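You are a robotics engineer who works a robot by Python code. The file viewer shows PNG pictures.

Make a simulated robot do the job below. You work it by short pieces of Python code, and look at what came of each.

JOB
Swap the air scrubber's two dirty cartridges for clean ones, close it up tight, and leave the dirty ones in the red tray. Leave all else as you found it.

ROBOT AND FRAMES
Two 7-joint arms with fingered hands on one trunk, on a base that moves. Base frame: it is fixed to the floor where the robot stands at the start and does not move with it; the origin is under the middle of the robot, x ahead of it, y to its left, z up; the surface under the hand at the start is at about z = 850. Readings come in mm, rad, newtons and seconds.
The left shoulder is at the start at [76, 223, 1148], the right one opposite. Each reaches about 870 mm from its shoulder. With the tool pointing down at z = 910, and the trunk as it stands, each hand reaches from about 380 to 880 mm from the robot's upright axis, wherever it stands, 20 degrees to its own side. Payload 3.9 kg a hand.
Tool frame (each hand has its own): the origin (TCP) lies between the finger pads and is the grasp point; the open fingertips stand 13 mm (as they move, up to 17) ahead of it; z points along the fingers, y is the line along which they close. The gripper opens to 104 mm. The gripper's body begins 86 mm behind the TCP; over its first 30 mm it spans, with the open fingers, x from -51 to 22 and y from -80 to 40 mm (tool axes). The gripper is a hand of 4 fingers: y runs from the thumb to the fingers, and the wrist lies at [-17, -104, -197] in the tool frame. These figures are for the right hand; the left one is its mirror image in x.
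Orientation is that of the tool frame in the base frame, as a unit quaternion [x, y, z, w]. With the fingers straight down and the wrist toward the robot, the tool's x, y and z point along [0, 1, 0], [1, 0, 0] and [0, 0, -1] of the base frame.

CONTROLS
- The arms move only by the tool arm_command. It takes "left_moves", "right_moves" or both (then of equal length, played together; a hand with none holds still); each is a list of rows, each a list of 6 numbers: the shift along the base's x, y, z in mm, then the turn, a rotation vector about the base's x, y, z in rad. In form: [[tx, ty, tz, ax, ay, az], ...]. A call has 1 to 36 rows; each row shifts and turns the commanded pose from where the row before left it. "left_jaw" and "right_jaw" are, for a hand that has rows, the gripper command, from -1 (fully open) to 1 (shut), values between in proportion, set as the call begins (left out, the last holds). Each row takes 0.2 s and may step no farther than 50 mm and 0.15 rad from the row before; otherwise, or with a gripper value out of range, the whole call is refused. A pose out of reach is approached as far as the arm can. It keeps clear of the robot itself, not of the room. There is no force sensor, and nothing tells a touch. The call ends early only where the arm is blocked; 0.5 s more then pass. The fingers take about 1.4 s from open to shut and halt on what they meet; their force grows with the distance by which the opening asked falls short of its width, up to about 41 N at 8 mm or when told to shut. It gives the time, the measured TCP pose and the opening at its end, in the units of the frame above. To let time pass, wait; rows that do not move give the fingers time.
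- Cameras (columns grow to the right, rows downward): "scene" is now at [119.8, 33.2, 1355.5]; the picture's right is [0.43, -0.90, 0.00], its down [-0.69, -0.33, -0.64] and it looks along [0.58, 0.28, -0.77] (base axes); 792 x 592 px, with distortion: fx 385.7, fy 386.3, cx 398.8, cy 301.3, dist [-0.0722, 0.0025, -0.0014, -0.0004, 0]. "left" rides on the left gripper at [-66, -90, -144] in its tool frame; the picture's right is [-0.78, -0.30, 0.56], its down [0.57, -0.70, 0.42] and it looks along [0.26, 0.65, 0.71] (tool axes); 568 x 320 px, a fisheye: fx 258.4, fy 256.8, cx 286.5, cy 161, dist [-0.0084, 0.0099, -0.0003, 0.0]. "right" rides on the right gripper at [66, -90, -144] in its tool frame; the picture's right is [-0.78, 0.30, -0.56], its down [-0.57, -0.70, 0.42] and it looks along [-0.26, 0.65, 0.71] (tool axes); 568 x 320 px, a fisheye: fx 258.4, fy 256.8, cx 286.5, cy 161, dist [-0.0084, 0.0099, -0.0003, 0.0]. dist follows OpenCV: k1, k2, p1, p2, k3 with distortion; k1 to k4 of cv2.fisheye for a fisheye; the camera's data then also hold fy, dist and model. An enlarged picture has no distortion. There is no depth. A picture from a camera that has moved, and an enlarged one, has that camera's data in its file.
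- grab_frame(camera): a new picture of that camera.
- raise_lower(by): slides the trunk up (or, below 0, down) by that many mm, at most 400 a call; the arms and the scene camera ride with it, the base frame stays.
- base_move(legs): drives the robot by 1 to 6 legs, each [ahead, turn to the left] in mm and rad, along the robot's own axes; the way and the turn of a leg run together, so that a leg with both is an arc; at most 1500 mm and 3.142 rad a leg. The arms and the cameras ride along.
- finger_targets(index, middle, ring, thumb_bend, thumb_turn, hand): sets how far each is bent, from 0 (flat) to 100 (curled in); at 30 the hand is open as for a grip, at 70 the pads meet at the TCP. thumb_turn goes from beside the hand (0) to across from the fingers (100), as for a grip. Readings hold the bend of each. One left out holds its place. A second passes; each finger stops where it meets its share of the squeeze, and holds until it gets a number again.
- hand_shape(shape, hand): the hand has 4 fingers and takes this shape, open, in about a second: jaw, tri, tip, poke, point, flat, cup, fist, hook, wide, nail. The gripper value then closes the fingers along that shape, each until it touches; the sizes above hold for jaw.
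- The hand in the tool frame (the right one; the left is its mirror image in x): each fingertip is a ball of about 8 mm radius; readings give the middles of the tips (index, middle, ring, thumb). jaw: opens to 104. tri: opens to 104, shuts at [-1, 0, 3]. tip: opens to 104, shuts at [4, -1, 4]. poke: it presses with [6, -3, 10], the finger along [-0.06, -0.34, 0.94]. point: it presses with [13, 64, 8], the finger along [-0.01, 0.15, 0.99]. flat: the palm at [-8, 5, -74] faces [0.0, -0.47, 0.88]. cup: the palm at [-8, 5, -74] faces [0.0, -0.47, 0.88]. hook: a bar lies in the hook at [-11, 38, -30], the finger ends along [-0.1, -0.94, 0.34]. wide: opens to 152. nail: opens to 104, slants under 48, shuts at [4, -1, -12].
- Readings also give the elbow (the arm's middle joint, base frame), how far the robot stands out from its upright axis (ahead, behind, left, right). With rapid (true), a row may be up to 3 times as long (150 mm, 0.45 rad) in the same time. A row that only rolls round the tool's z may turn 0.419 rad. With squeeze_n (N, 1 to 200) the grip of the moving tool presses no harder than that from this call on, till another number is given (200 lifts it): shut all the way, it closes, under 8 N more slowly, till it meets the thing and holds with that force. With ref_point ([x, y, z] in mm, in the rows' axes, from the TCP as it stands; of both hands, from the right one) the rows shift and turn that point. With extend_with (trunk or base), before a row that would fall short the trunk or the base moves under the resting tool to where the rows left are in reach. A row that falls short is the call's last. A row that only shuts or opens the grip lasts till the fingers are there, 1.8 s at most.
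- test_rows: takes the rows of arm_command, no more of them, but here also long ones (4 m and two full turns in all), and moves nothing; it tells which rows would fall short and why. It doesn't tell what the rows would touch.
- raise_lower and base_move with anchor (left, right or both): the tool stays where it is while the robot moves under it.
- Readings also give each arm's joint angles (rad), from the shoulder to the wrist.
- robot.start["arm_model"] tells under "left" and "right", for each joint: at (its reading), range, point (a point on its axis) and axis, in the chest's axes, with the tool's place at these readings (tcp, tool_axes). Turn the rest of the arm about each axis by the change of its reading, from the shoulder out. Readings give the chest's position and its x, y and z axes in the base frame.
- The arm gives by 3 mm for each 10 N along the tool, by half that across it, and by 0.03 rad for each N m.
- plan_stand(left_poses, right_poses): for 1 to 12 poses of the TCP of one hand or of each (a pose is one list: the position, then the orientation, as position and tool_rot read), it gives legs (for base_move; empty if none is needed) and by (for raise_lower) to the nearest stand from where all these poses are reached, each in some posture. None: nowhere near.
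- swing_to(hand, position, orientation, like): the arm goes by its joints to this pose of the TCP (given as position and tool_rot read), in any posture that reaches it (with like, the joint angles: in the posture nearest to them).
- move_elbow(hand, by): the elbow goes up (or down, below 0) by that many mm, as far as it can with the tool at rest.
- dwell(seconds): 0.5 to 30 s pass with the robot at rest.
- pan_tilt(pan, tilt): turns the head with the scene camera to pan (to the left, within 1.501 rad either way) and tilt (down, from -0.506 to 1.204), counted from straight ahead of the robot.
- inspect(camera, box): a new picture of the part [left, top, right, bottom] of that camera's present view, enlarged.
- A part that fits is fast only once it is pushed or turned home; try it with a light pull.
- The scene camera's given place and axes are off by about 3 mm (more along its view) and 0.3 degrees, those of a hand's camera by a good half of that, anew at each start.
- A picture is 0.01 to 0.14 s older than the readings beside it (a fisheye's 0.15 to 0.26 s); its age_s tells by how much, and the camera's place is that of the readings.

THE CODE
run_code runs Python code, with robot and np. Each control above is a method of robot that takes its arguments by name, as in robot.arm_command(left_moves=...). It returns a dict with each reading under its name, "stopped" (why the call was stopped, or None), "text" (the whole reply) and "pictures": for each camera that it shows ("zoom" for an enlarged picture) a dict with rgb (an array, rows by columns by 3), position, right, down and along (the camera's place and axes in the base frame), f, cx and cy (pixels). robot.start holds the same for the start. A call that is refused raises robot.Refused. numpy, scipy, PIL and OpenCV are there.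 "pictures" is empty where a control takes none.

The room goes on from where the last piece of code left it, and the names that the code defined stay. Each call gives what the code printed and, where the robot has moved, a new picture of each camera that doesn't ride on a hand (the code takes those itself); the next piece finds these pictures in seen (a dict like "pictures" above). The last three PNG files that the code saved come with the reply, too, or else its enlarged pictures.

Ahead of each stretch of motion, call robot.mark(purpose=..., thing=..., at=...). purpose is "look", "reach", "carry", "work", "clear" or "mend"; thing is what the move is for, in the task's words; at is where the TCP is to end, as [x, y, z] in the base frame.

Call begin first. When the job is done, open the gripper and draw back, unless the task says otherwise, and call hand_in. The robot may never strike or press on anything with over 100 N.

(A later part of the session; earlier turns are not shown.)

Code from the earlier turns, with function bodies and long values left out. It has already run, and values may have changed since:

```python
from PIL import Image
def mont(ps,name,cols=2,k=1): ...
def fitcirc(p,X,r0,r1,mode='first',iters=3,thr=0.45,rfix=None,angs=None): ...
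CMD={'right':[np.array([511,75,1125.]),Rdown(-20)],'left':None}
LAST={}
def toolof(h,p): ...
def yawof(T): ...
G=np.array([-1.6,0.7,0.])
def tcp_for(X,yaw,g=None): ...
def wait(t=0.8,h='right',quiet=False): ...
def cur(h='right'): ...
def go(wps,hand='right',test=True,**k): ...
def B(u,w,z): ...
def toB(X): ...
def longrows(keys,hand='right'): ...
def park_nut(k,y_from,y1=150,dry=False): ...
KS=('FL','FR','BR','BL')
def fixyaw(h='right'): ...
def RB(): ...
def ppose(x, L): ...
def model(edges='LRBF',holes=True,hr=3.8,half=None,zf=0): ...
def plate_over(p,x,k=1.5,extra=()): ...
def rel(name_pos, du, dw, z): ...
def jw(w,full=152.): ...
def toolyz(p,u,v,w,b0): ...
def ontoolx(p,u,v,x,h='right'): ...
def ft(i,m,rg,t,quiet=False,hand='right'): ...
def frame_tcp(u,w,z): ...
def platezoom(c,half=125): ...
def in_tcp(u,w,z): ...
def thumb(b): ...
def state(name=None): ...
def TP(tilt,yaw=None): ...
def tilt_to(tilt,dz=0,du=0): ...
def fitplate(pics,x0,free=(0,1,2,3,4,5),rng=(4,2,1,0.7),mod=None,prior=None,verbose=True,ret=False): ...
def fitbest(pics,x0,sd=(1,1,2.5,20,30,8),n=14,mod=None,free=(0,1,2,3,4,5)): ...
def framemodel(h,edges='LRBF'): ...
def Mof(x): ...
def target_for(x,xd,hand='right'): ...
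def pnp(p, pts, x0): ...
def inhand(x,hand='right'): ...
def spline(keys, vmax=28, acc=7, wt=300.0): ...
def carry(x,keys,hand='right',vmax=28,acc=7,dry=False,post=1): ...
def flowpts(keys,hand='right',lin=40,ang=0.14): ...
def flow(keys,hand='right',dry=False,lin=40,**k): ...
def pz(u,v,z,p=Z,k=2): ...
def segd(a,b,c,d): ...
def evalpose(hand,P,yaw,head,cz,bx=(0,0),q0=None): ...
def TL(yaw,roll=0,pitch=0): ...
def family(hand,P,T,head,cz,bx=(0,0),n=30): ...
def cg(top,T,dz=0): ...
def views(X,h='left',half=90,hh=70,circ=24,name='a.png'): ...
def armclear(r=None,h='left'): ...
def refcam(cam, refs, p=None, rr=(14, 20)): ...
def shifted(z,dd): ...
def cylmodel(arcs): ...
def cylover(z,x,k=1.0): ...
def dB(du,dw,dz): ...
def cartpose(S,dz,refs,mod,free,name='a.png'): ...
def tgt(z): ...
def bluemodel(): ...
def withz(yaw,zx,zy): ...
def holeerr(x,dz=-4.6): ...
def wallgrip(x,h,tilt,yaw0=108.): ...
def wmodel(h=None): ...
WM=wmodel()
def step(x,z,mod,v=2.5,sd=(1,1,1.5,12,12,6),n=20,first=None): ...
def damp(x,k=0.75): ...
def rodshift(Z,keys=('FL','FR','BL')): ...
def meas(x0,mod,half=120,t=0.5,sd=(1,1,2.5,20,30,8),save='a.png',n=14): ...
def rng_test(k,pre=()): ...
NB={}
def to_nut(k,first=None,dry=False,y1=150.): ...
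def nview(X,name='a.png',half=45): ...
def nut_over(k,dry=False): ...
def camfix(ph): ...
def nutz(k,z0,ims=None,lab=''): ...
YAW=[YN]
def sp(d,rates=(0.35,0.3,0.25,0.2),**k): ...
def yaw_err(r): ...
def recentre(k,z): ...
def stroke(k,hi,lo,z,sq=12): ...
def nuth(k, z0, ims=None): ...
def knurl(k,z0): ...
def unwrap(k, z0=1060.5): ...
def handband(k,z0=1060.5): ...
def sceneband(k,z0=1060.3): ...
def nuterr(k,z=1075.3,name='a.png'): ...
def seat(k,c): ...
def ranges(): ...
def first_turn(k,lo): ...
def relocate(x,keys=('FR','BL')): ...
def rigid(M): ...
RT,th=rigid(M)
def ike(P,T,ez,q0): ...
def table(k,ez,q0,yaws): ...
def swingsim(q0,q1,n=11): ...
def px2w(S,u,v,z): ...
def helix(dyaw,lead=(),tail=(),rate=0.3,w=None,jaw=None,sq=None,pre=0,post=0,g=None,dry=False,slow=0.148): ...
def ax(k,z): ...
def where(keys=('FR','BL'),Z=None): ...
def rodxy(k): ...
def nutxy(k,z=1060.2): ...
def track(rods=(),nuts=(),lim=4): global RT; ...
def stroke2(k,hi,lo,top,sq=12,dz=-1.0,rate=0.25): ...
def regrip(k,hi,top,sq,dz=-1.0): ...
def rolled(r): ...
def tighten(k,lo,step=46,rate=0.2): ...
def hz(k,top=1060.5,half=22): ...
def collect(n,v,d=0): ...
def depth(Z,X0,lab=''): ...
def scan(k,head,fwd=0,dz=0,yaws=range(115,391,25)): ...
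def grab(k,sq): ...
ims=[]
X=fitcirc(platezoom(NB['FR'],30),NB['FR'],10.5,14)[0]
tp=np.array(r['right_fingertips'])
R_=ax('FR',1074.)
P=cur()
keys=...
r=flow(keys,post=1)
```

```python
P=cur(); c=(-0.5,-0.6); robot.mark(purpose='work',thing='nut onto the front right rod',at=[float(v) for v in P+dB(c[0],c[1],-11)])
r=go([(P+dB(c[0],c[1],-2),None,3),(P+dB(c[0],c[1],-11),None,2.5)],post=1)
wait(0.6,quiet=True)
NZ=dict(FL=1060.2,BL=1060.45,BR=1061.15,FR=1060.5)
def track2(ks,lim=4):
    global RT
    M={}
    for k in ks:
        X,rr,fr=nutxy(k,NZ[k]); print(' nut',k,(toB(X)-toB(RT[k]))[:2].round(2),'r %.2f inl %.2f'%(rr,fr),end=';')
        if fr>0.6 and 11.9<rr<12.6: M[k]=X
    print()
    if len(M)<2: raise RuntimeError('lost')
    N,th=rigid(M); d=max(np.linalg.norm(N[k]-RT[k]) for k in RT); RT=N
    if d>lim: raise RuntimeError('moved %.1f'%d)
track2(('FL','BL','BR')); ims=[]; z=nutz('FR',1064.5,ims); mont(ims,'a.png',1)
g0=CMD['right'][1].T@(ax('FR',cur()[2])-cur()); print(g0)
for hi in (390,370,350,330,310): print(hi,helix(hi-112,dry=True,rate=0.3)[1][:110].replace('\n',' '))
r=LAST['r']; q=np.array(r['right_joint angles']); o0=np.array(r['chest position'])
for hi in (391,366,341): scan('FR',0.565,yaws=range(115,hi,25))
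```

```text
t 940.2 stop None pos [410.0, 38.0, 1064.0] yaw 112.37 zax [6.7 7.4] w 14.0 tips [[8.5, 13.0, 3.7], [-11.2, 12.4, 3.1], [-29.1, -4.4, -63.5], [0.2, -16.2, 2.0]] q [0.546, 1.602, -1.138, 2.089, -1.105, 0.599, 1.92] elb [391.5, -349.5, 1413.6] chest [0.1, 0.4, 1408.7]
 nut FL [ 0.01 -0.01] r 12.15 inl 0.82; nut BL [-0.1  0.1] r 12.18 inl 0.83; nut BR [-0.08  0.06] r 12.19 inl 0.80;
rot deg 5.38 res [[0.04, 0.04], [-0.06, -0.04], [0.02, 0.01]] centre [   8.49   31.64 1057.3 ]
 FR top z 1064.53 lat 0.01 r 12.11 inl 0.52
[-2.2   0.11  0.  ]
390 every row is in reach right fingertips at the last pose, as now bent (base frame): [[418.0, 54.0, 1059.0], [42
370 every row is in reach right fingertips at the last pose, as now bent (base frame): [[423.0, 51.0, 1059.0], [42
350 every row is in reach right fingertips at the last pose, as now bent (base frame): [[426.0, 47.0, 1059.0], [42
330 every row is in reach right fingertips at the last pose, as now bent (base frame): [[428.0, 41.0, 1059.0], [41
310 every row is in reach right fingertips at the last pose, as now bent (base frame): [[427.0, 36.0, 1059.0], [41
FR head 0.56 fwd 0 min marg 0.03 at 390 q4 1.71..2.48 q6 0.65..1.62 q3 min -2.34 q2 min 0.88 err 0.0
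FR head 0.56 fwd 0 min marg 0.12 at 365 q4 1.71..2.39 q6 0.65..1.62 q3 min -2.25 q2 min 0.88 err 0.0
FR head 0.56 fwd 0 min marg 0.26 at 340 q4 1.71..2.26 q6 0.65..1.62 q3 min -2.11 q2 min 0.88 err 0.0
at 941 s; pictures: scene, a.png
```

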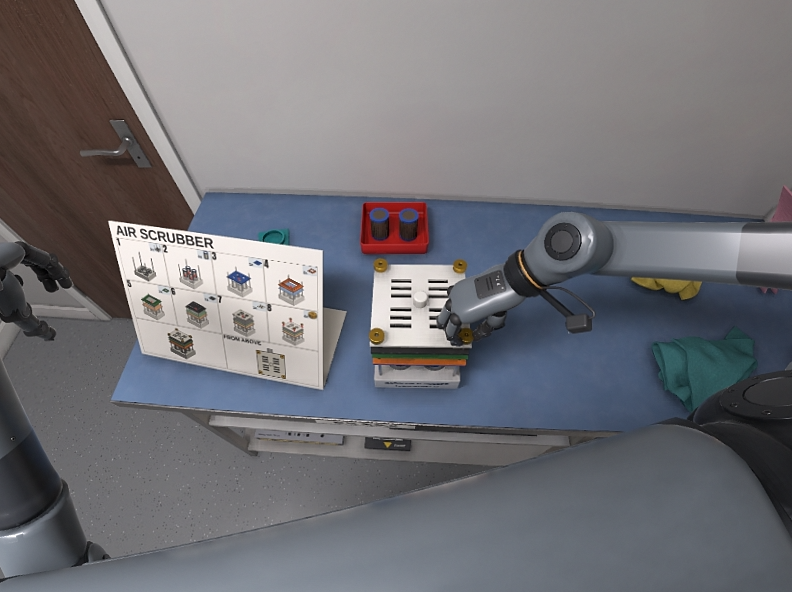

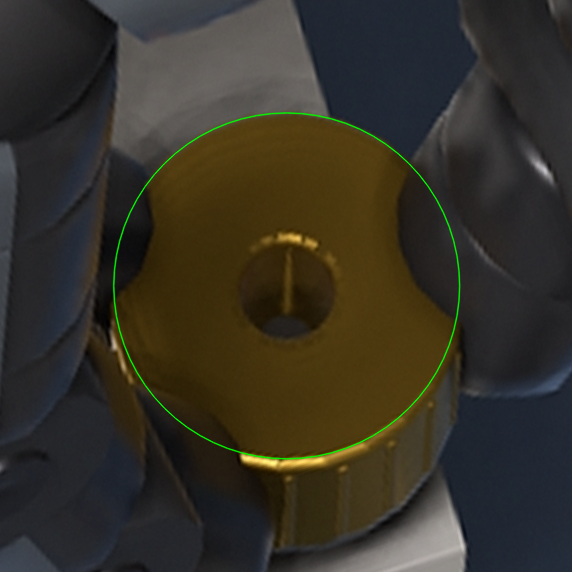

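```python
robot.mark(purpose='work',thing='front right nut, screwing on',at=[float(v) for v in tcp_for(ax('FR',1059.6),112)])
gm=(g0+G)/2
r=helix(100-YAW[0],g=gm,lead=[ax('FR',1062.3),ax('FR',1061.8)],rate=0.16,post=1); rolled(r)
ims=[]; top=1064.4
for i in range(2):
    r=stroke2('FR',358,112,top,dz=-1.4 if i==0 else -1.0)
    if rolled(r): print('rolled'); break
    track2(('FL','BL','BR')); top-=0.683; nutz('FR',top,ims); depth(platezoom(ax('FR',top),30),ax('FR',top),'FR')
mont(ims,'a.png',2)
```

```text
yaw 100 rows 3 dt 0.9 err [-1.2  1.4  1.7] yawerr 0.3 w 12.6 q [0.552, 1.656, -1.171, 2.154, -1.22, 0.447, 2.19] elb 1424.3 chest 1408.7
   tips y [ 11.5  12.4 -15.7] bend 67.0 67.0 64.0 off 1.8
yaw 358 rows 16 dt 3.6 err [-0.9 -0.3 -0.6] yawerr 0.2 w 37.1 q [1.517, 1.143, -1.908, 2.382, -2.395, 1.47, -0.808] elb 1465.1 chest 1409.1
 grip 16.9 [ 13.5  17.  -18.3]
yaw 112 rows 19 dt 4.1 err [-0.7  0.2 -0.3] yawerr -0.2 w 16.4 q [0.756, 1.637, -1.384, 2.108, -1.037, 0.532, 1.873] elb 1430.7 chest 1407.9
 after [ 14.7  14.7 -17.3]
   tips y [ 14.7  14.7 -17.3] bend 65.0 65.0 63.0 off 0.7
 nut FL [-0.03  0.04] r 12.16 inl 0.84; nut BL [-0.09  0.13] r 12.20 inl 0.79; nut BR [-0.02  0.01] r 12.20 inl 0.86;
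rot deg 5.37 res [[0.02, 0.04], [-0.05, -0.07], [0.03, 0.02]] centre [   8.44   31.69 1057.3 ]
 FR top z 1063.87 lat 0.02 r 12.12 inl 0.71
FR rod tip below hole edge 6.10 tan 0.57 inl 1.00 score 19
yaw 358 rows 16 dt 3.6 err [ 0.7 -0.5  0.1] yawerr 0.1 w 35.8 q [1.541, 1.129, -1.932, 2.375, -2.388, 1.457, -0.791] elb 1469.6 chest 1410.3
 grip 16.9 [ 14.1  14.6 -18.2]
yaw 112 rows 19 dt 4.2 err [-0.4  0.5  0.2] yawerr -0.4 w 14.6 q [0.756, 1.634, -1.389, 2.107, -1.037, 0.525, 1.876] elb 1429.7 chest 1407.4
 after [ 14.1  14.6 -18.2]
   tips y [ 14.1  14.6 -18.2] bend 65.0 65.0 63.0 off 0.7
 nut FL [-0.03 -0.09] r 12.14 inl 0.79; nut BL [-0.06  0.01] r 12.20 inl 0.82; nut BR [-0.02 -0.07] r 12.20 inl 0.82;
rot deg 5.36 res [[0.04, 0.03], [-0.05, -0.04], [0.01, 0.01]] centre [   8.4    31.64 1057.3 ]
 FR top z 1063.17 lat 0.06 r 12.12 inl 0.67
FR rod tip below hole edge 5.44 tan 0.56 inl 1.00 score 18
at 965 s; pictures: scene, a.png
```

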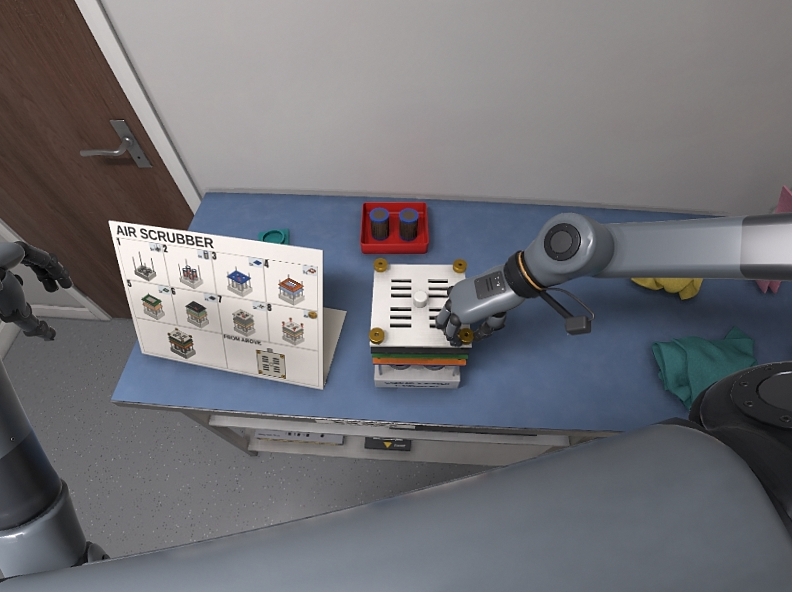

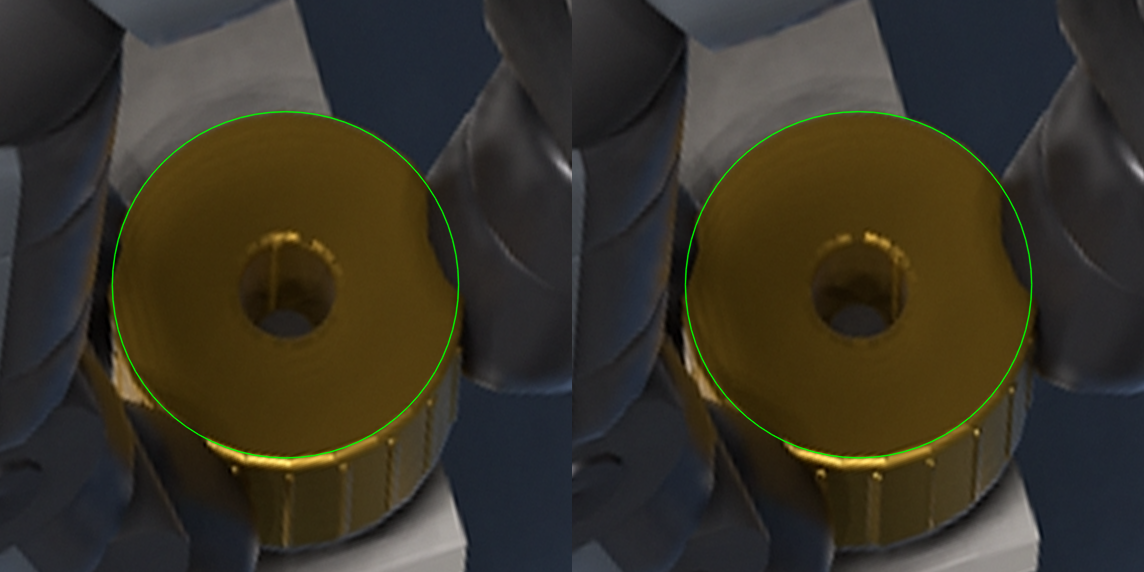

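```python
print(YAW,cur(),LAST['r']['time_s'],top)
p=robot.grab_frame(camera='right')['pictures']['right']; P_,T_=toolof('right',p); print(P_,yawof(T_))
track2(('FL','BL','BR')); d,im=depth(platezoom(ax('FR',top),30),ax('FR',top),'FR')
Image.fromarray(robot.grab_frame(camera='scene')['pictures']['scene']['rgb']).save('s.png')
```

```text
[112.0] [ 410.92   37.19 1062.03] 964.6 1063.034
[ 409.42   39.75 1062.09] 111.75019995803734
 nut FL [ 0.05 -0.04] r 12.15 inl 0.81; nut BL [-0.09  0.06] r 12.18 inl 0.82; nut BR [ 0.01 -0.02] r 12.20 inl 0.83;
rot deg 5.37 res [[0.03, 0.05], [-0.05, -0.08], [0.03, 0.04]] centre [   8.39   31.64 1057.3 ]
FR rod tip below hole edge 5.45 tan 0.56 inl 1.00 score 18
at 965 s; pictures: s.png
```

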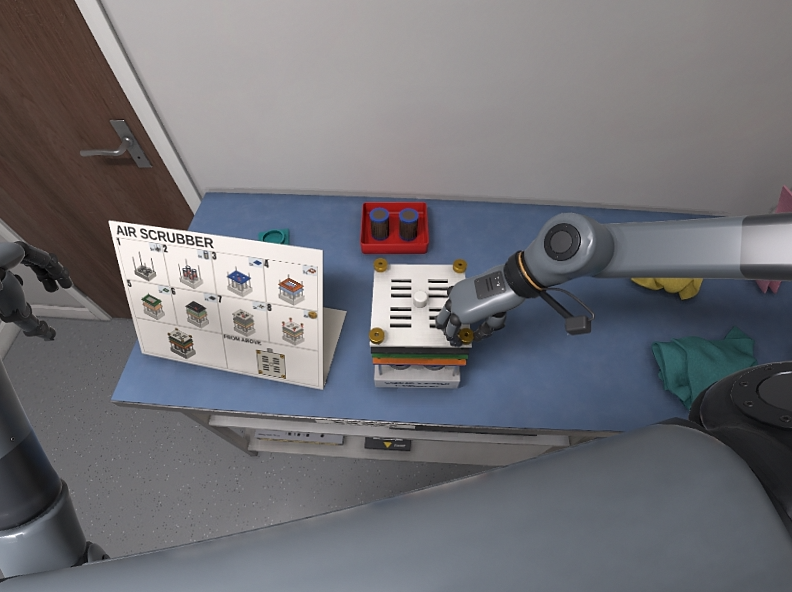

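```python
robot.mark(purpose='work',thing='front right nut, screwing on',at=[float(v) for v in tcp_for(ax('FR',1059.9),112)])
ims=[]; top=1063.1
for i in range(3):
    r=stroke2('FR',358,112,top)
    if rolled(r): print('rolled'); break
    track2(('FL','BL','BR')); top-=0.683; d,im=depth(platezoom(ax('FR',top),30),ax('FR',top),'FR'); ims.append(im)
mont(ims,'a.png',3)
```

```text
yaw 358 rows 16 dt 3.6 err [-0.   0.3  0. ] yawerr 0.1 w 35.8 q [1.545, 1.121, -1.936, 2.374, -2.382, 1.464, -0.785] elb 1469.2 chest 1410.5
 grip 15.7 [ 14.4  16.3 -17.2]
yaw 112 rows 19 dt 4.2 err [-1.1  0.7  0.5] yawerr -0.1 w 16.2 q [0.77, 1.634, -1.403, 2.107, -1.038, 0.527, 1.876] elb 1428.9 chest 1408.2
 after [ 14.9  15.3 -17.2]
   tips y [ 14.9  15.3 -17.2] bend 65.0 64.0 63.0 off 1.3
 nut FL [0.13 0.  ] r 12.15 inl 0.87; nut BL [0.01 0.1 ] r 12.19 inl 0.79; nut BR [0.06 0.03] r 12.20 inl 0.84;
rot deg 5.39 res [[0.02, 0.05], [-0.06, -0.06], [0.03, 0.02]] centre [   8.46   31.69 1057.3 ]
FR rod tip below hole edge 4.76 tan 0.56 inl 1.00 score 21
yaw 358 rows 16 dt 3.6 err [-0.5 -0.5  1.1] yawerr 0.1 w 35.4 q [1.534, 1.121, -1.93, 2.374, -2.391, 1.468, -0.784] elb 1468.1 chest 1409.0
 grip 18.2 [ 16.5  16.8 -18.1]
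yaw 112 rows 19 dt 4.2 err [-0.1  1.4  2. ] yawerr -0.3 w 17.3 q [0.805, 1.632, -1.45, 2.103, -1.018, 0.513, 1.855] elb 1432.2 chest 1409.2
 after [ 14.4  15.1 -18.4]
   tips y [ 14.4  15.1 -18.4] bend 65.0 65.0 63.0 off 1.4
 nut FL [ 0.08 -0.06] r 12.14 inl 0.86; nut BL [0.01 0.03] r 12.18 inl 0.84; nut BR [ 0.07 -0.09] r 12.20 inl 0.82;
rot deg 5.38 res [[0.02, 0.04], [-0.05, -0.06], [0.03, 0.02]] centre [   8.51   31.65 1057.3 ]
FR rod tip below hole edge 4.08 tan 0.56 inl 1.00 score 22
yaw 358 rows 16 dt 3.7 err [ 0.6  0.8 -0.4] yawerr 0.1 w 36.2 q [1.543, 1.115, -1.943, 2.37, -2.393, 1.461, -0.773] elb 1470.0 chest 1410.5
 grip 17.7 [ 14.9  15.6 -20.9]
yaw 112 rows 19 dt 4.0 err [0.2 2.2 1.5] yawerr -0.5 w 16.0 q [0.791, 1.621, -1.443, 2.094, -1.023, 0.51, 1.855] elb 1435.7 chest 1412.6
 after [ 13.4  14.4 -18.9]
   tips y [ 13.4  14.4 -18.9] bend 65.0 65.0 62.0 off 2.2
 nut FL [-0.03 -0.01] r 12.15 inl 0.82; nut BL [-0.12  0.09] r 12.19 inl 0.82; nut BR [-0.1 -0. ] r 12.19 inl 0.81;
rot deg 5.39 res [[0.02, 0.05], [-0.06, -0.05], [0.04, -0.0]] centre [   8.43   31.68 1057.3 ]
FR rod tip below hole edge 3.35 tan 0.56 inl 1.00 score 27
at 998 s; pictures: scene, a.png
```

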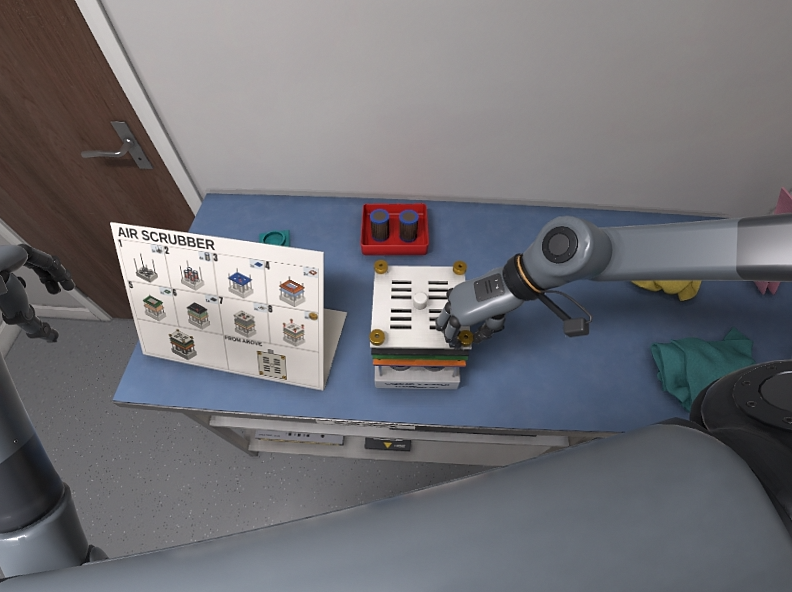

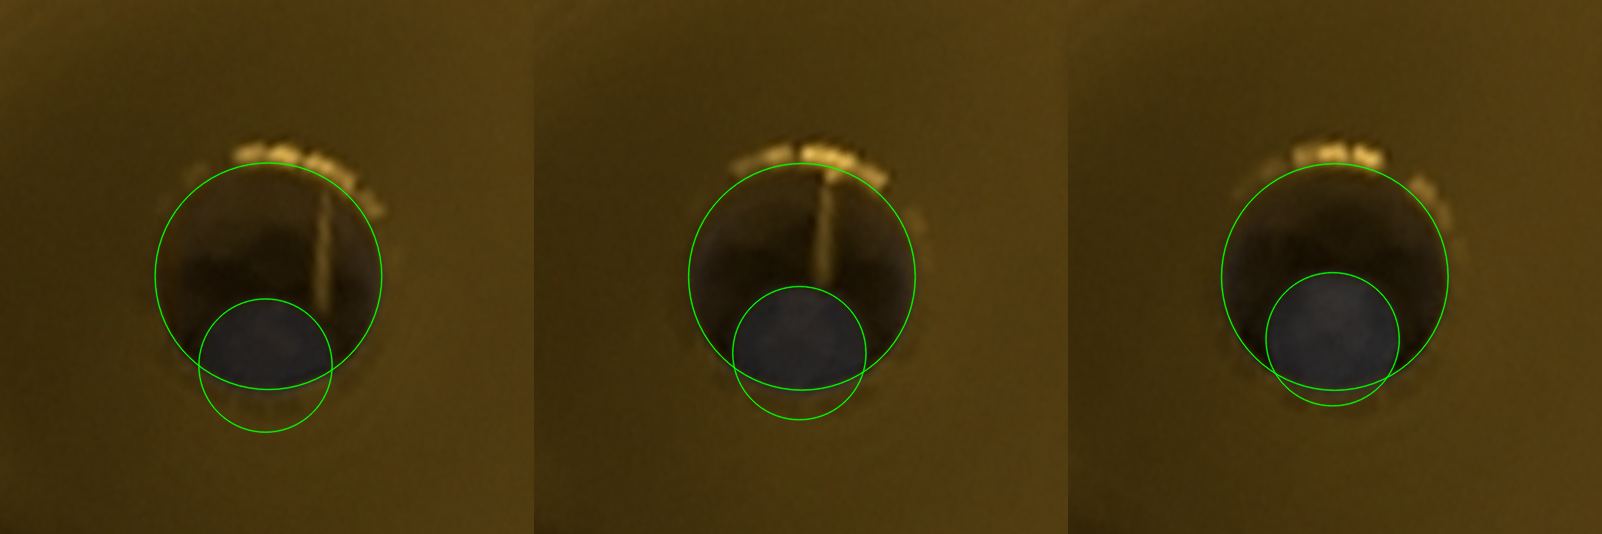

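```python
robot.mark(purpose='work',thing='front right nut, tightening',at=[float(v) for v in tcp_for(ax('FR',1059.7),112)])
r=regrip('FR',308,1061.0,17,dz=-1.3)
hit=tighten('FR',112,step=34,rate=0.2)
wait(0.6,quiet=True); track2(('FL','BL','BR')); ims=[]
for k in KS:
    try: ims.append(depth(platezoom(ax(k,1060.5),30),ax(k,1060.5),k)[1])
    except Exception as e: print(k,'hidden')
mont(ims,'d.png',4)
```

```text
yaw 308 rows 13 dt 3.1 err [ 1.5 -0.6  1.5] yawerr -0.2 w 36.8 q [1.428, 0.962, -1.768, 2.059, -1.908, 1.712, -0.229] elb 1429.9 chest 1407.9
 grip 17.8 [ 14.4  15.5 -18.7] [66.0, 65.0, 96.0, 62.0, 100.0]
yaw 275 rows 3 dt 1.0 err [ 0.6 -0.3  1.8] yawerr -0.4 w 15.7 q [1.328, 0.955, -1.674, 1.868, -1.646, 1.758, 0.103] elb 1408.9 chest 1407.4
   tips y [ 13.1  15.5 -17.1] bend 66.0 64.0 63.0 off 0.7
yaw 243 rows 3 dt 1.0 err [ 0.4 -0.7  0.5] yawerr -0.1 w 16.2 q [1.23, 1.009, -1.595, 1.74, -1.415, 1.705, 0.429] elb 1393.1 chest 1408.9
   tips y [ 13.6  15.5 -17.4] bend 66.0 64.0 62.0 off 0.8
yaw 210 rows 3 dt 1.0 err [ 1.  -0.9  0.1] yawerr -0.2 w 16.3 q [1.126, 1.117, -1.536, 1.7, -1.215, 1.545, 0.757] elb 1387.8 chest 1413.0
   tips y [ 13.6  15.5 -17.4] bend 65.0 64.0 62.0 off 1.4
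yaw 177 rows 3 dt 1.2 err [-0.8 -1.4  1. ] yawerr -0.1 w 15.9 q [1.007, 1.281, -1.475, 1.775, -1.068, 1.283, 1.086] elb 1393.4 chest 1411.4
   tips y [ 13.7  16.1 -16.9] bend 67.0 64.0 62.0 off 1.6
yaw 145 rows 3 dt 1.1 err [-3.4 -3.8 -0.3] yawerr 0.0 w 12.4 q [0.883, 1.463, -1.442, 1.92, -0.974, 0.932, 1.415] elb 1411.5 chest 1411.6
   tips y [  7.5  15.1 -12.2] bend 71.0 64.0 65.0 off 5.1
ROLLED at 144.66666666666669
 nut FL [-0.06  0.06] r 12.13 inl 0.80; nut BL [-0.11  0.12] r 12.20 inl 0.79; nut BR [-0.04  0.02] r 12.19 inl 0.81;
rot deg 5.37 res [[0.01, 0.03], [-0.03, -0.06], [0.02, 0.03]] centre [   8.36   31.74 1057.3 ]
FL rod tip below hole edge 2.36 tan 0.53 inl 1.00 score 66
FR rod tip below hole edge 6.16 tan 0.56 inl 1.00 score 36
BR rod tip below hole edge 3.64 tan 0.81 inl 1.00 score 23
BL rod tip below hole edge 2.86 tan 0.79 inl 1.00 score 38
at 1010 s; pictures: scene
```

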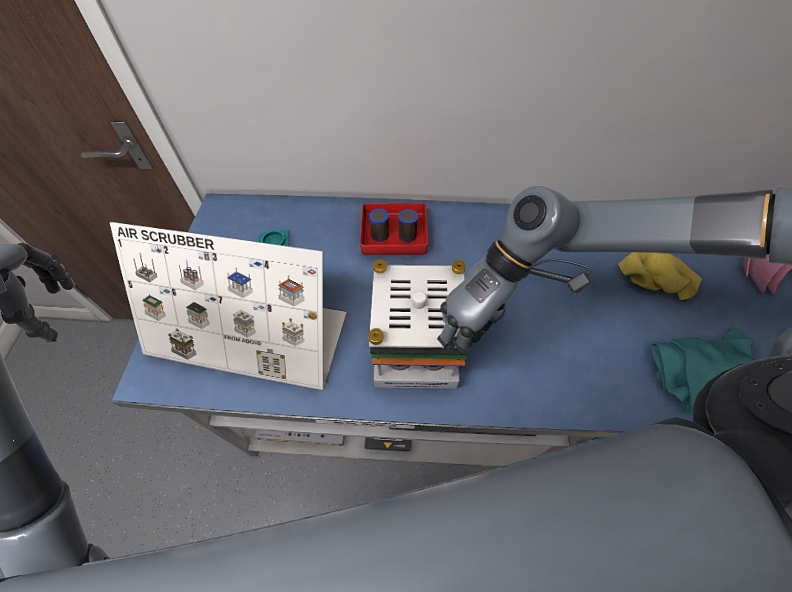

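```python
P=cur(); Pf=tcp_for(ax('FL',1059.3),135)
keys=[(P+[0,0,14],None,14),(P+dB(-25,-3,30),143,28),(Pf+dB(22,2,31),136),(Pf+[0,0,18],135,20),(Pf,135,7)]
print(flow(keys,dry=True))
robot.mark(purpose='clear',thing='front right nut',at=[float(v) for v in P+dB(-25,-3,30)])
go([],w=36,quiet=True)
robot.mark(purpose='reach',thing='front left nut',at=[float(v) for v in Pf])
r=flow(keys,post=1); YAW[0]=135.; wait(0.6,quiet=True)
track2(('BL','BR')); ims=[]
for k in KS: ims.append(depth(platezoom(ax(k,1060.5),30),ax(k,1060.5),k)[1])
mont(ims,'d.png',4); print(helix(190,dry=True,rate=0.22)[1][:80]); nview(ax('FL',1060.2),'a.png')
```

```text
(11, 'every row is in reach')
t 1013.8 stop None pos [366.9, 175.8, 1059.7] yaw 134.77 zax [ 7.3 13.8] w 37.4 tips [[9.1, 26.4, 4.1], [-10.4, 26.2, 4.0], [-29.9, -7.0, -54.3], [1.4, -26.7, 3.3]] q [1.073, 1.093, -1.508, 1.822, -1.147, 0.74, 1.929] elb [469.0, -207.3, 1377.0] chest [-0.4, 0.1, 1412.1]
 nut BL [-0.44  0.01] r 11.97 inl 0.59; nut BR [-0.12 -0.32] r 12.43 inl 0.72;
Traceback (most recent call last):
  File "code233", line 8, in <module>
    track2(('BL','BR')); ims=[]
    ~~~~~~^^^^^^^^^^^^^
  File "code228", line 12, in track2
    if len(M)<2: raise RuntimeError('lost')
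                 ^^^^^^^^^^^^^^^^^^^^^^^^^^
RuntimeError: lost
at 1014 s; pictures: scene, 2156_zoom.png, 2158_zoom.png
```

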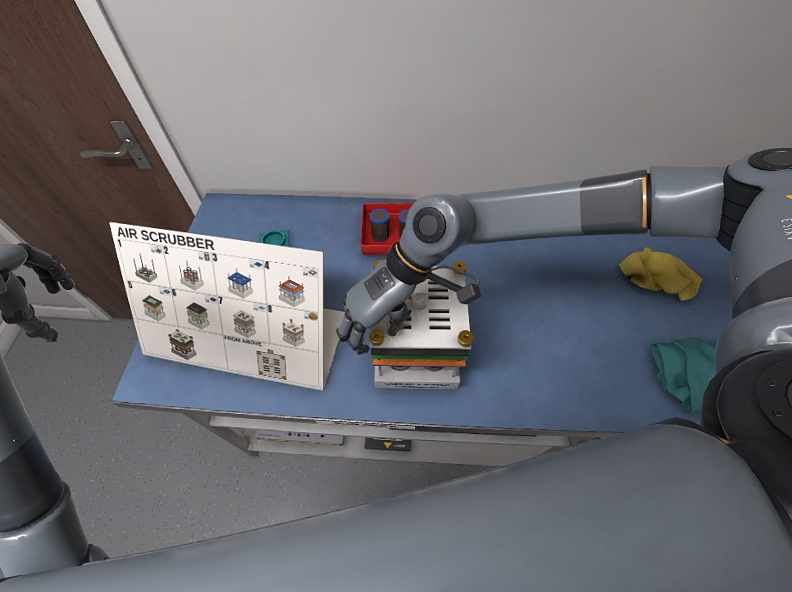

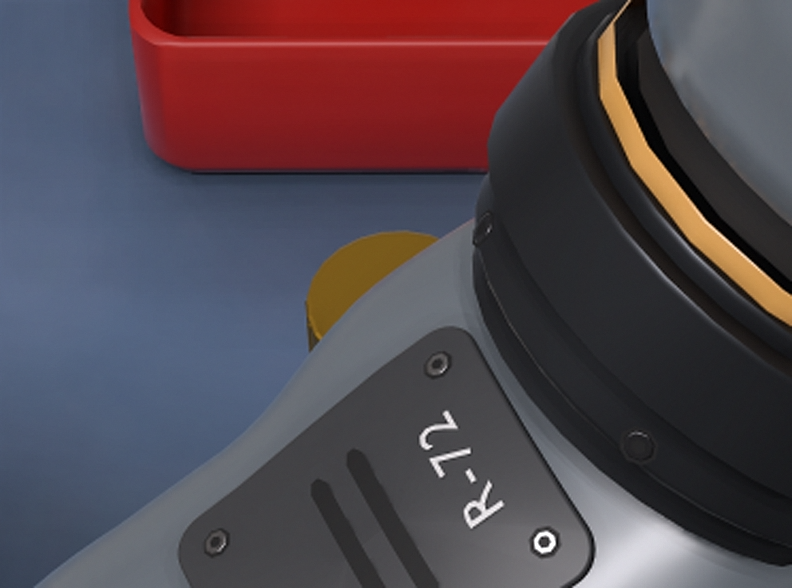

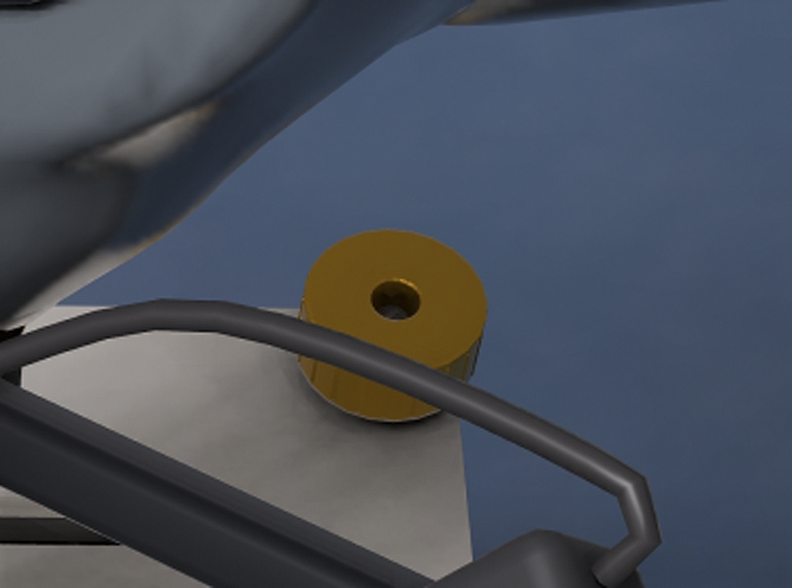

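```python
for k in ('FL','FR'):
    X_,rr,fr=nutxy(k,{'FL':1060.2,'FR':1060.75}[k]); print(k,(toB(X_)-toB(RT[k]))[:2],rr,fr)
ims=[depth(platezoom(ax(k,1060.5),30),ax(k,1060.5),k)[1] for k in ('FL','FR','BR')]
mont(ims,'d.png',3); print(helix(190,dry=True,rate=0.22)[1][:80]); nview(ax('FL',1060.2),'a.png')
```

```text
FL [ 0.09 -0.08] 12.151823050689401 0.8111111111111111
FR [ 0.13 -0.  ] 12.177070258276956 0.8222222222222222
FL rod tip below hole edge 2.39 tan 0.53 inl 1.00 score 34
FR rod tip below hole edge 2.97 tan 0.56 inl 1.00 score 36
BR rod tip below hole edge 3.68 tan 0.81 inl 1.00 score 17
every row is in reach
right fingertips at the last pose, as now bent (base frame
tool [ 366.31  177.91 1058.9 ] yaw 134.96 [ 7.15 15.84] cmd [ 367.65  174.2  1059.3 ]
at 1014 s; pictures: scene, d.png, a.png
```

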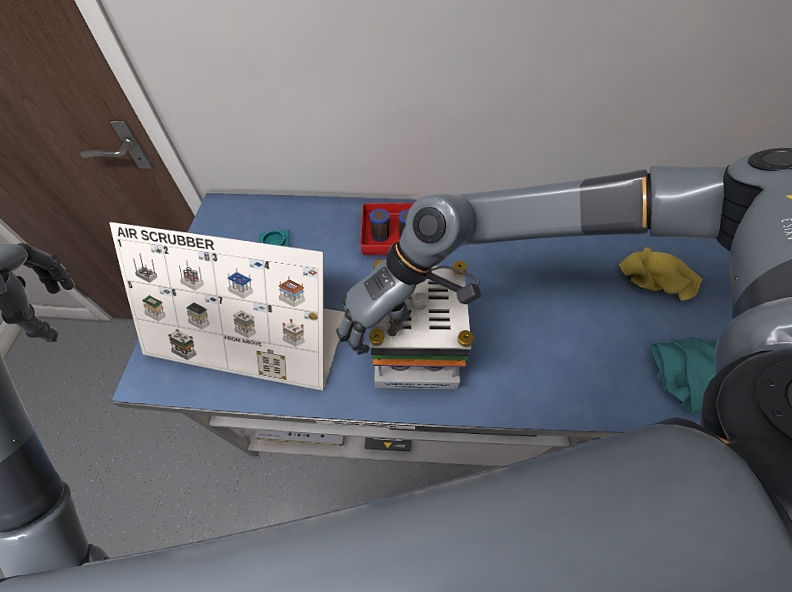

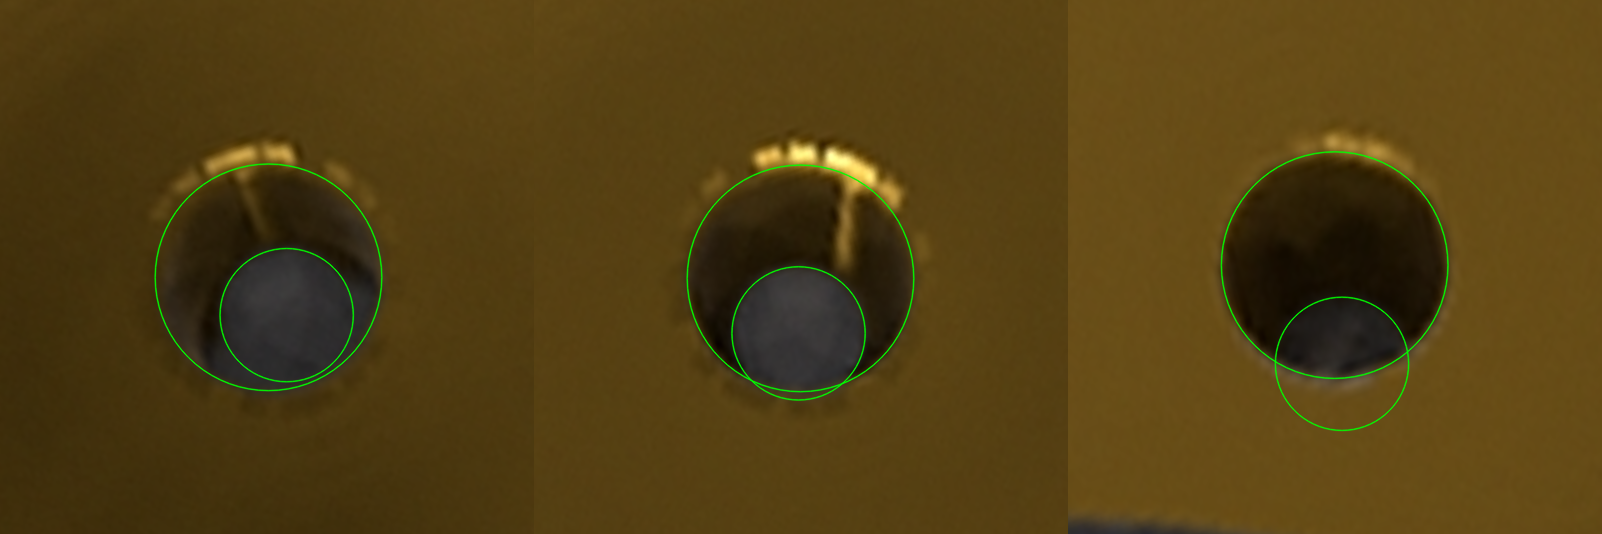

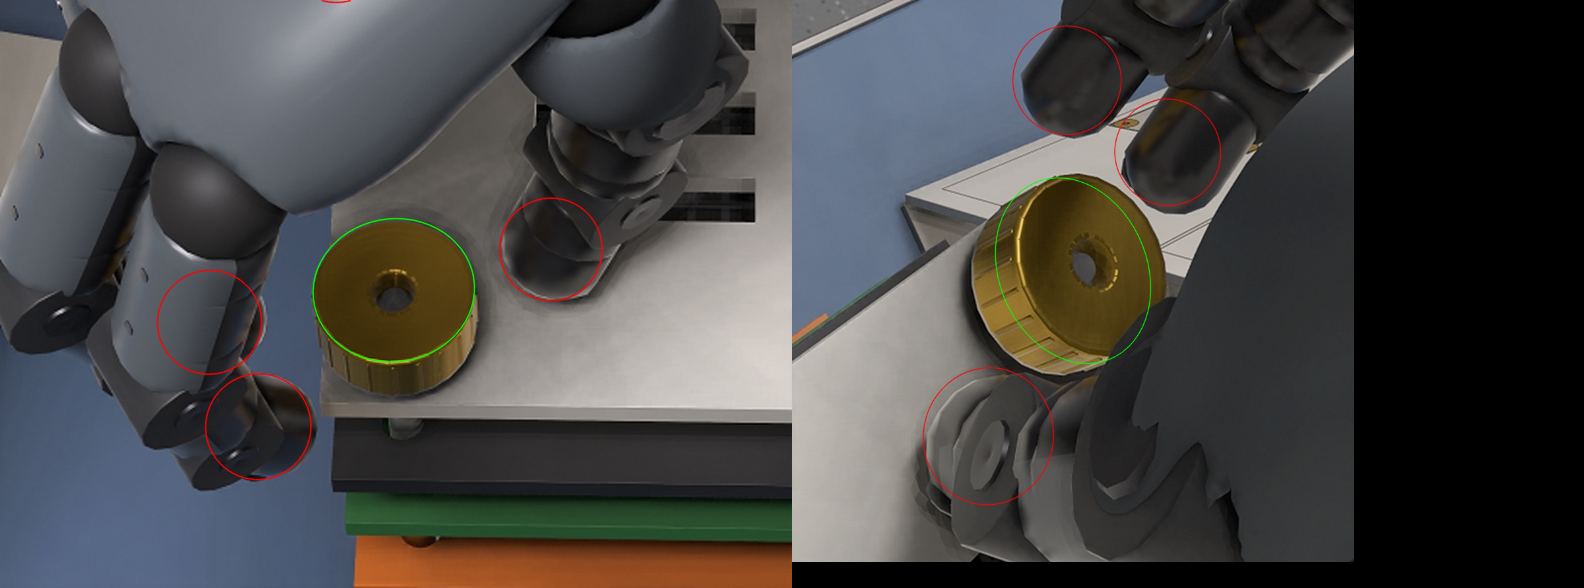

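```python
robot.mark(purpose='work',thing='front left nut, easing it back to level the lid',at=[float(v) for v in tcp_for(ax('FL',1059.8),318)])
grab('FL',17); wait(0.5,quiet=True); bands=[sceneband('FL',1060.2)]; hb=[hz('FL')]
r=helix(27,rate=0.17); rolled(r); wait(0.5,quiet=True); bands.append(sceneband('FL',1060.2)); hb.append(hz('FL'))
Image.fromarray(np.vstack(bands)).save('b.png'); mont(hb,'a.png',2)
```

```text
grip 18.4 [ 15.6  15.5 -20.8] [63.0, 64.0, 95.0, 61.0, 100.0]
yaw 162 rows 3 dt 1.1 err [1.  2.7 0. ] yawerr -0.6 w 15.8 q [1.103, 0.948, -1.482, 1.642, -1.061, 1.072, 1.506] elb 1362.5 chest 1411.9
   tips y [ 16.4  11.5 -16.7] bend 63.0 67.0 62.0 off 2.9
at 1018 s; pictures: scene, b.png, a.png
```

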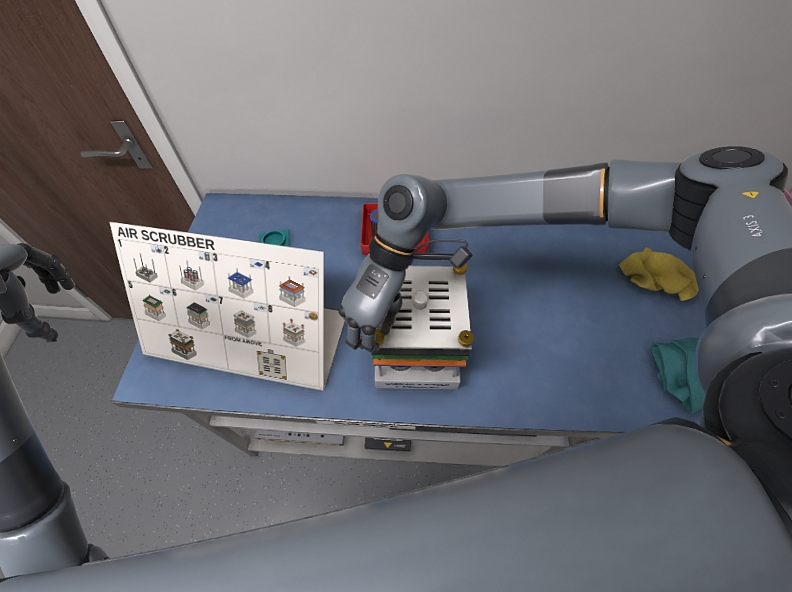

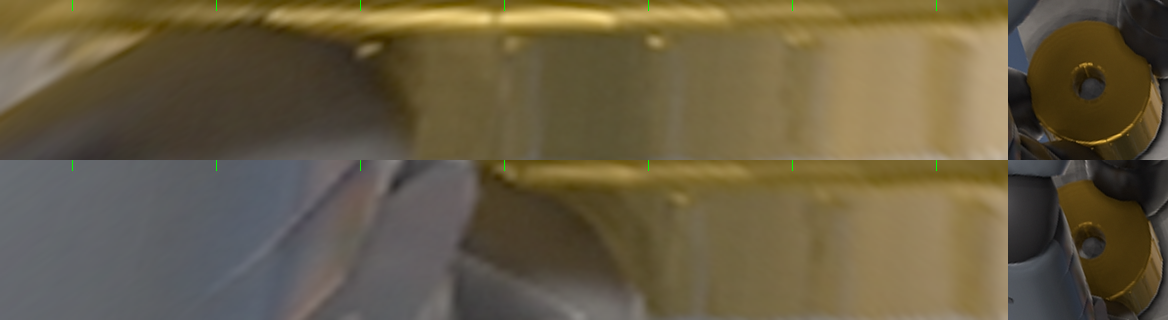

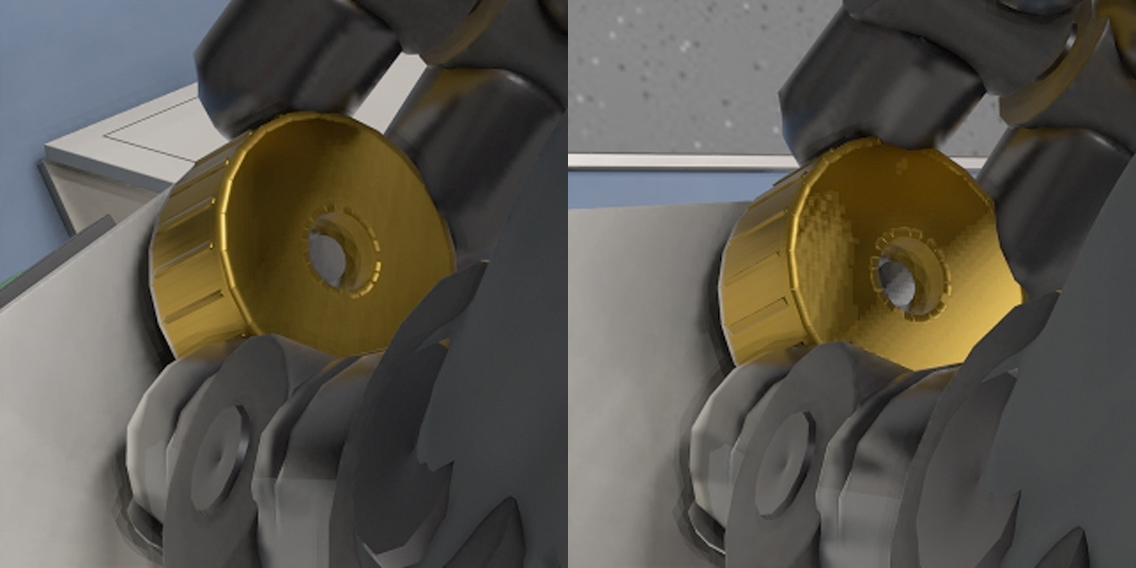

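```python
r=helix(12,rate=0.12); rolled(r); wait(0.5,quiet=True); bands.append(sceneband('FL',1060.2)); hb.append(hz('FL'))
Image.fromarray(np.vstack(bands)).save('b.png'); mont(hb,'a.png',3)
for k in ('FR',):
    X_,rr,fr=nutxy(k,1060.75); print(k,(toB(X_)-toB(RT[k]))[:2],rr,fr)
```

```text
yaw 174 rows 2 dt 0.9 err [0.3 4.7 0.6] yawerr -0.6 w 13.8 q [1.129, 0.88, -1.487, 1.567, -1.056, 1.201, 1.346] elb 1360.5 chest 1412.0
   tips y [ 16.5  10.2 -16.4] bend 63.0 69.0 63.0 off 4.7
FR [ 0.18 -0.04] 12.169196697259064 0.8444444444444444
at 1019 s; pictures: scene, b.png, a.png
```

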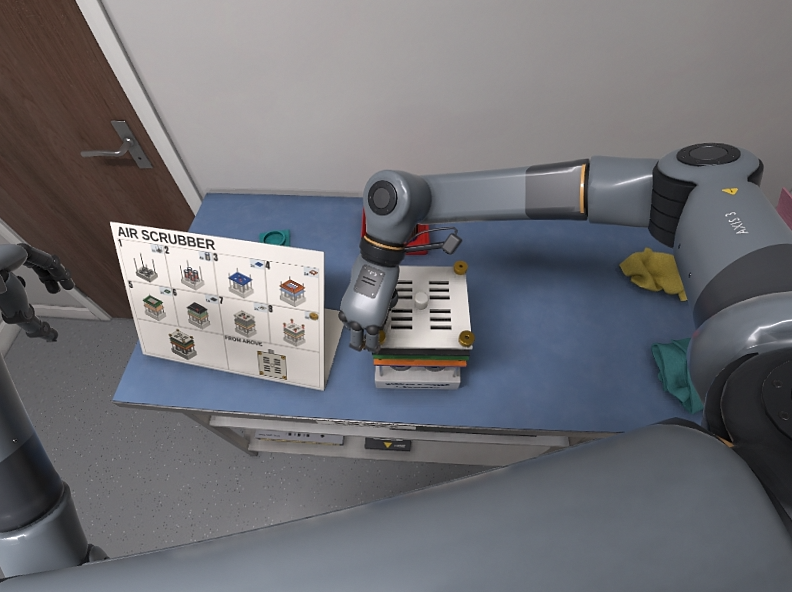

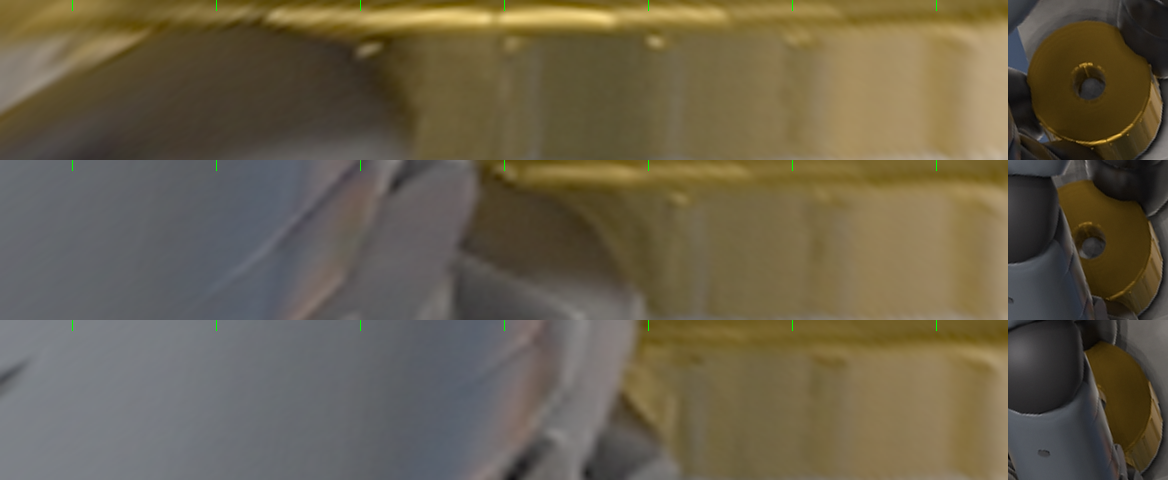

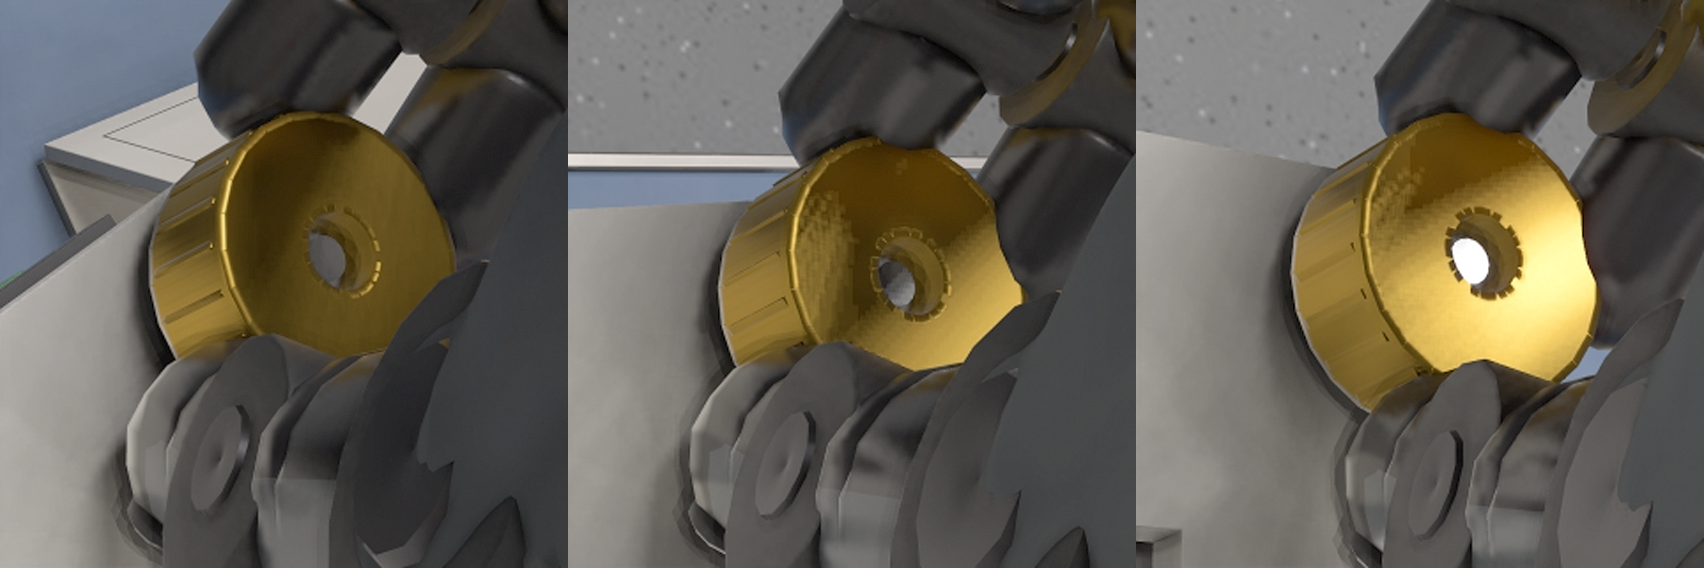

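```python
go([],w=31,quiet=True)
r=go([],jaw=1,sq=28,post=1,quiet=True); rolled(r); print(r['right_gripper_width']); wait(0.5,quiet=True)
bands=[sceneband('FL',1060.2)]; hb=[hz('FL')]
for i in range(3):
    r=helix(13,rate=0.12); rolled(r); wait(0.5,quiet=True); bands.append(sceneband('FL',1060.2)); hb.append(hz('FL'))
    if np.linalg.norm((np.array(r['right_position'])-cur())[:2])>4.5: break
Image.fromarray(np.vstack(bands)).save('b.png'); mont(hb,'a.png',2)
X_,rr,fr=nutxy('FR',1060.75); print('FR',(toB(X_)-toB(RT['FR']))[:2],rr,fr)
```

```text
tips y [ 16.   13.9 -14.7] bend 65.0 66.0 64.0 off 1.9
16.6
yaw 187 rows 2 dt 0.9 err [ 1.2  3.1 -0.3] yawerr -0.4 w 13.8 q [1.171, 0.805, -1.508, 1.496, -1.077, 1.339, 1.185] elb 1360.8 chest 1411.8
   tips y [ 14.5  12.9 -13. ] bend 65.0 67.0 65.0 off 3.3
yaw 200 rows 2 dt 0.8 err [ 0.7  4.1 -0.6] yawerr -0.5 w 13.7 q [1.21, 0.735, -1.527, 1.436, -1.103, 1.454, 1.026] elb 1362.0 chest 1411.6
   tips y [ 16.3  11.  -13.1] bend 65.0 68.0 65.0 off 4.2
yaw 213 rows 2 dt 0.9 err [-3.2  4.8  0.4] yawerr -0.6 w 10.1 q [1.248, 0.665, -1.552, 1.389, -1.145, 1.552, 0.869] elb 1361.9 chest 1413.5
   tips y [16.3  7.2 -8.8] bend 64.0 71.0 66.0 off 5.8
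FR [ 0.26 -0.01] 12.166437115588908 0.8333333333333334
at 1027 s; pictures: scene, b.png, a.png
```

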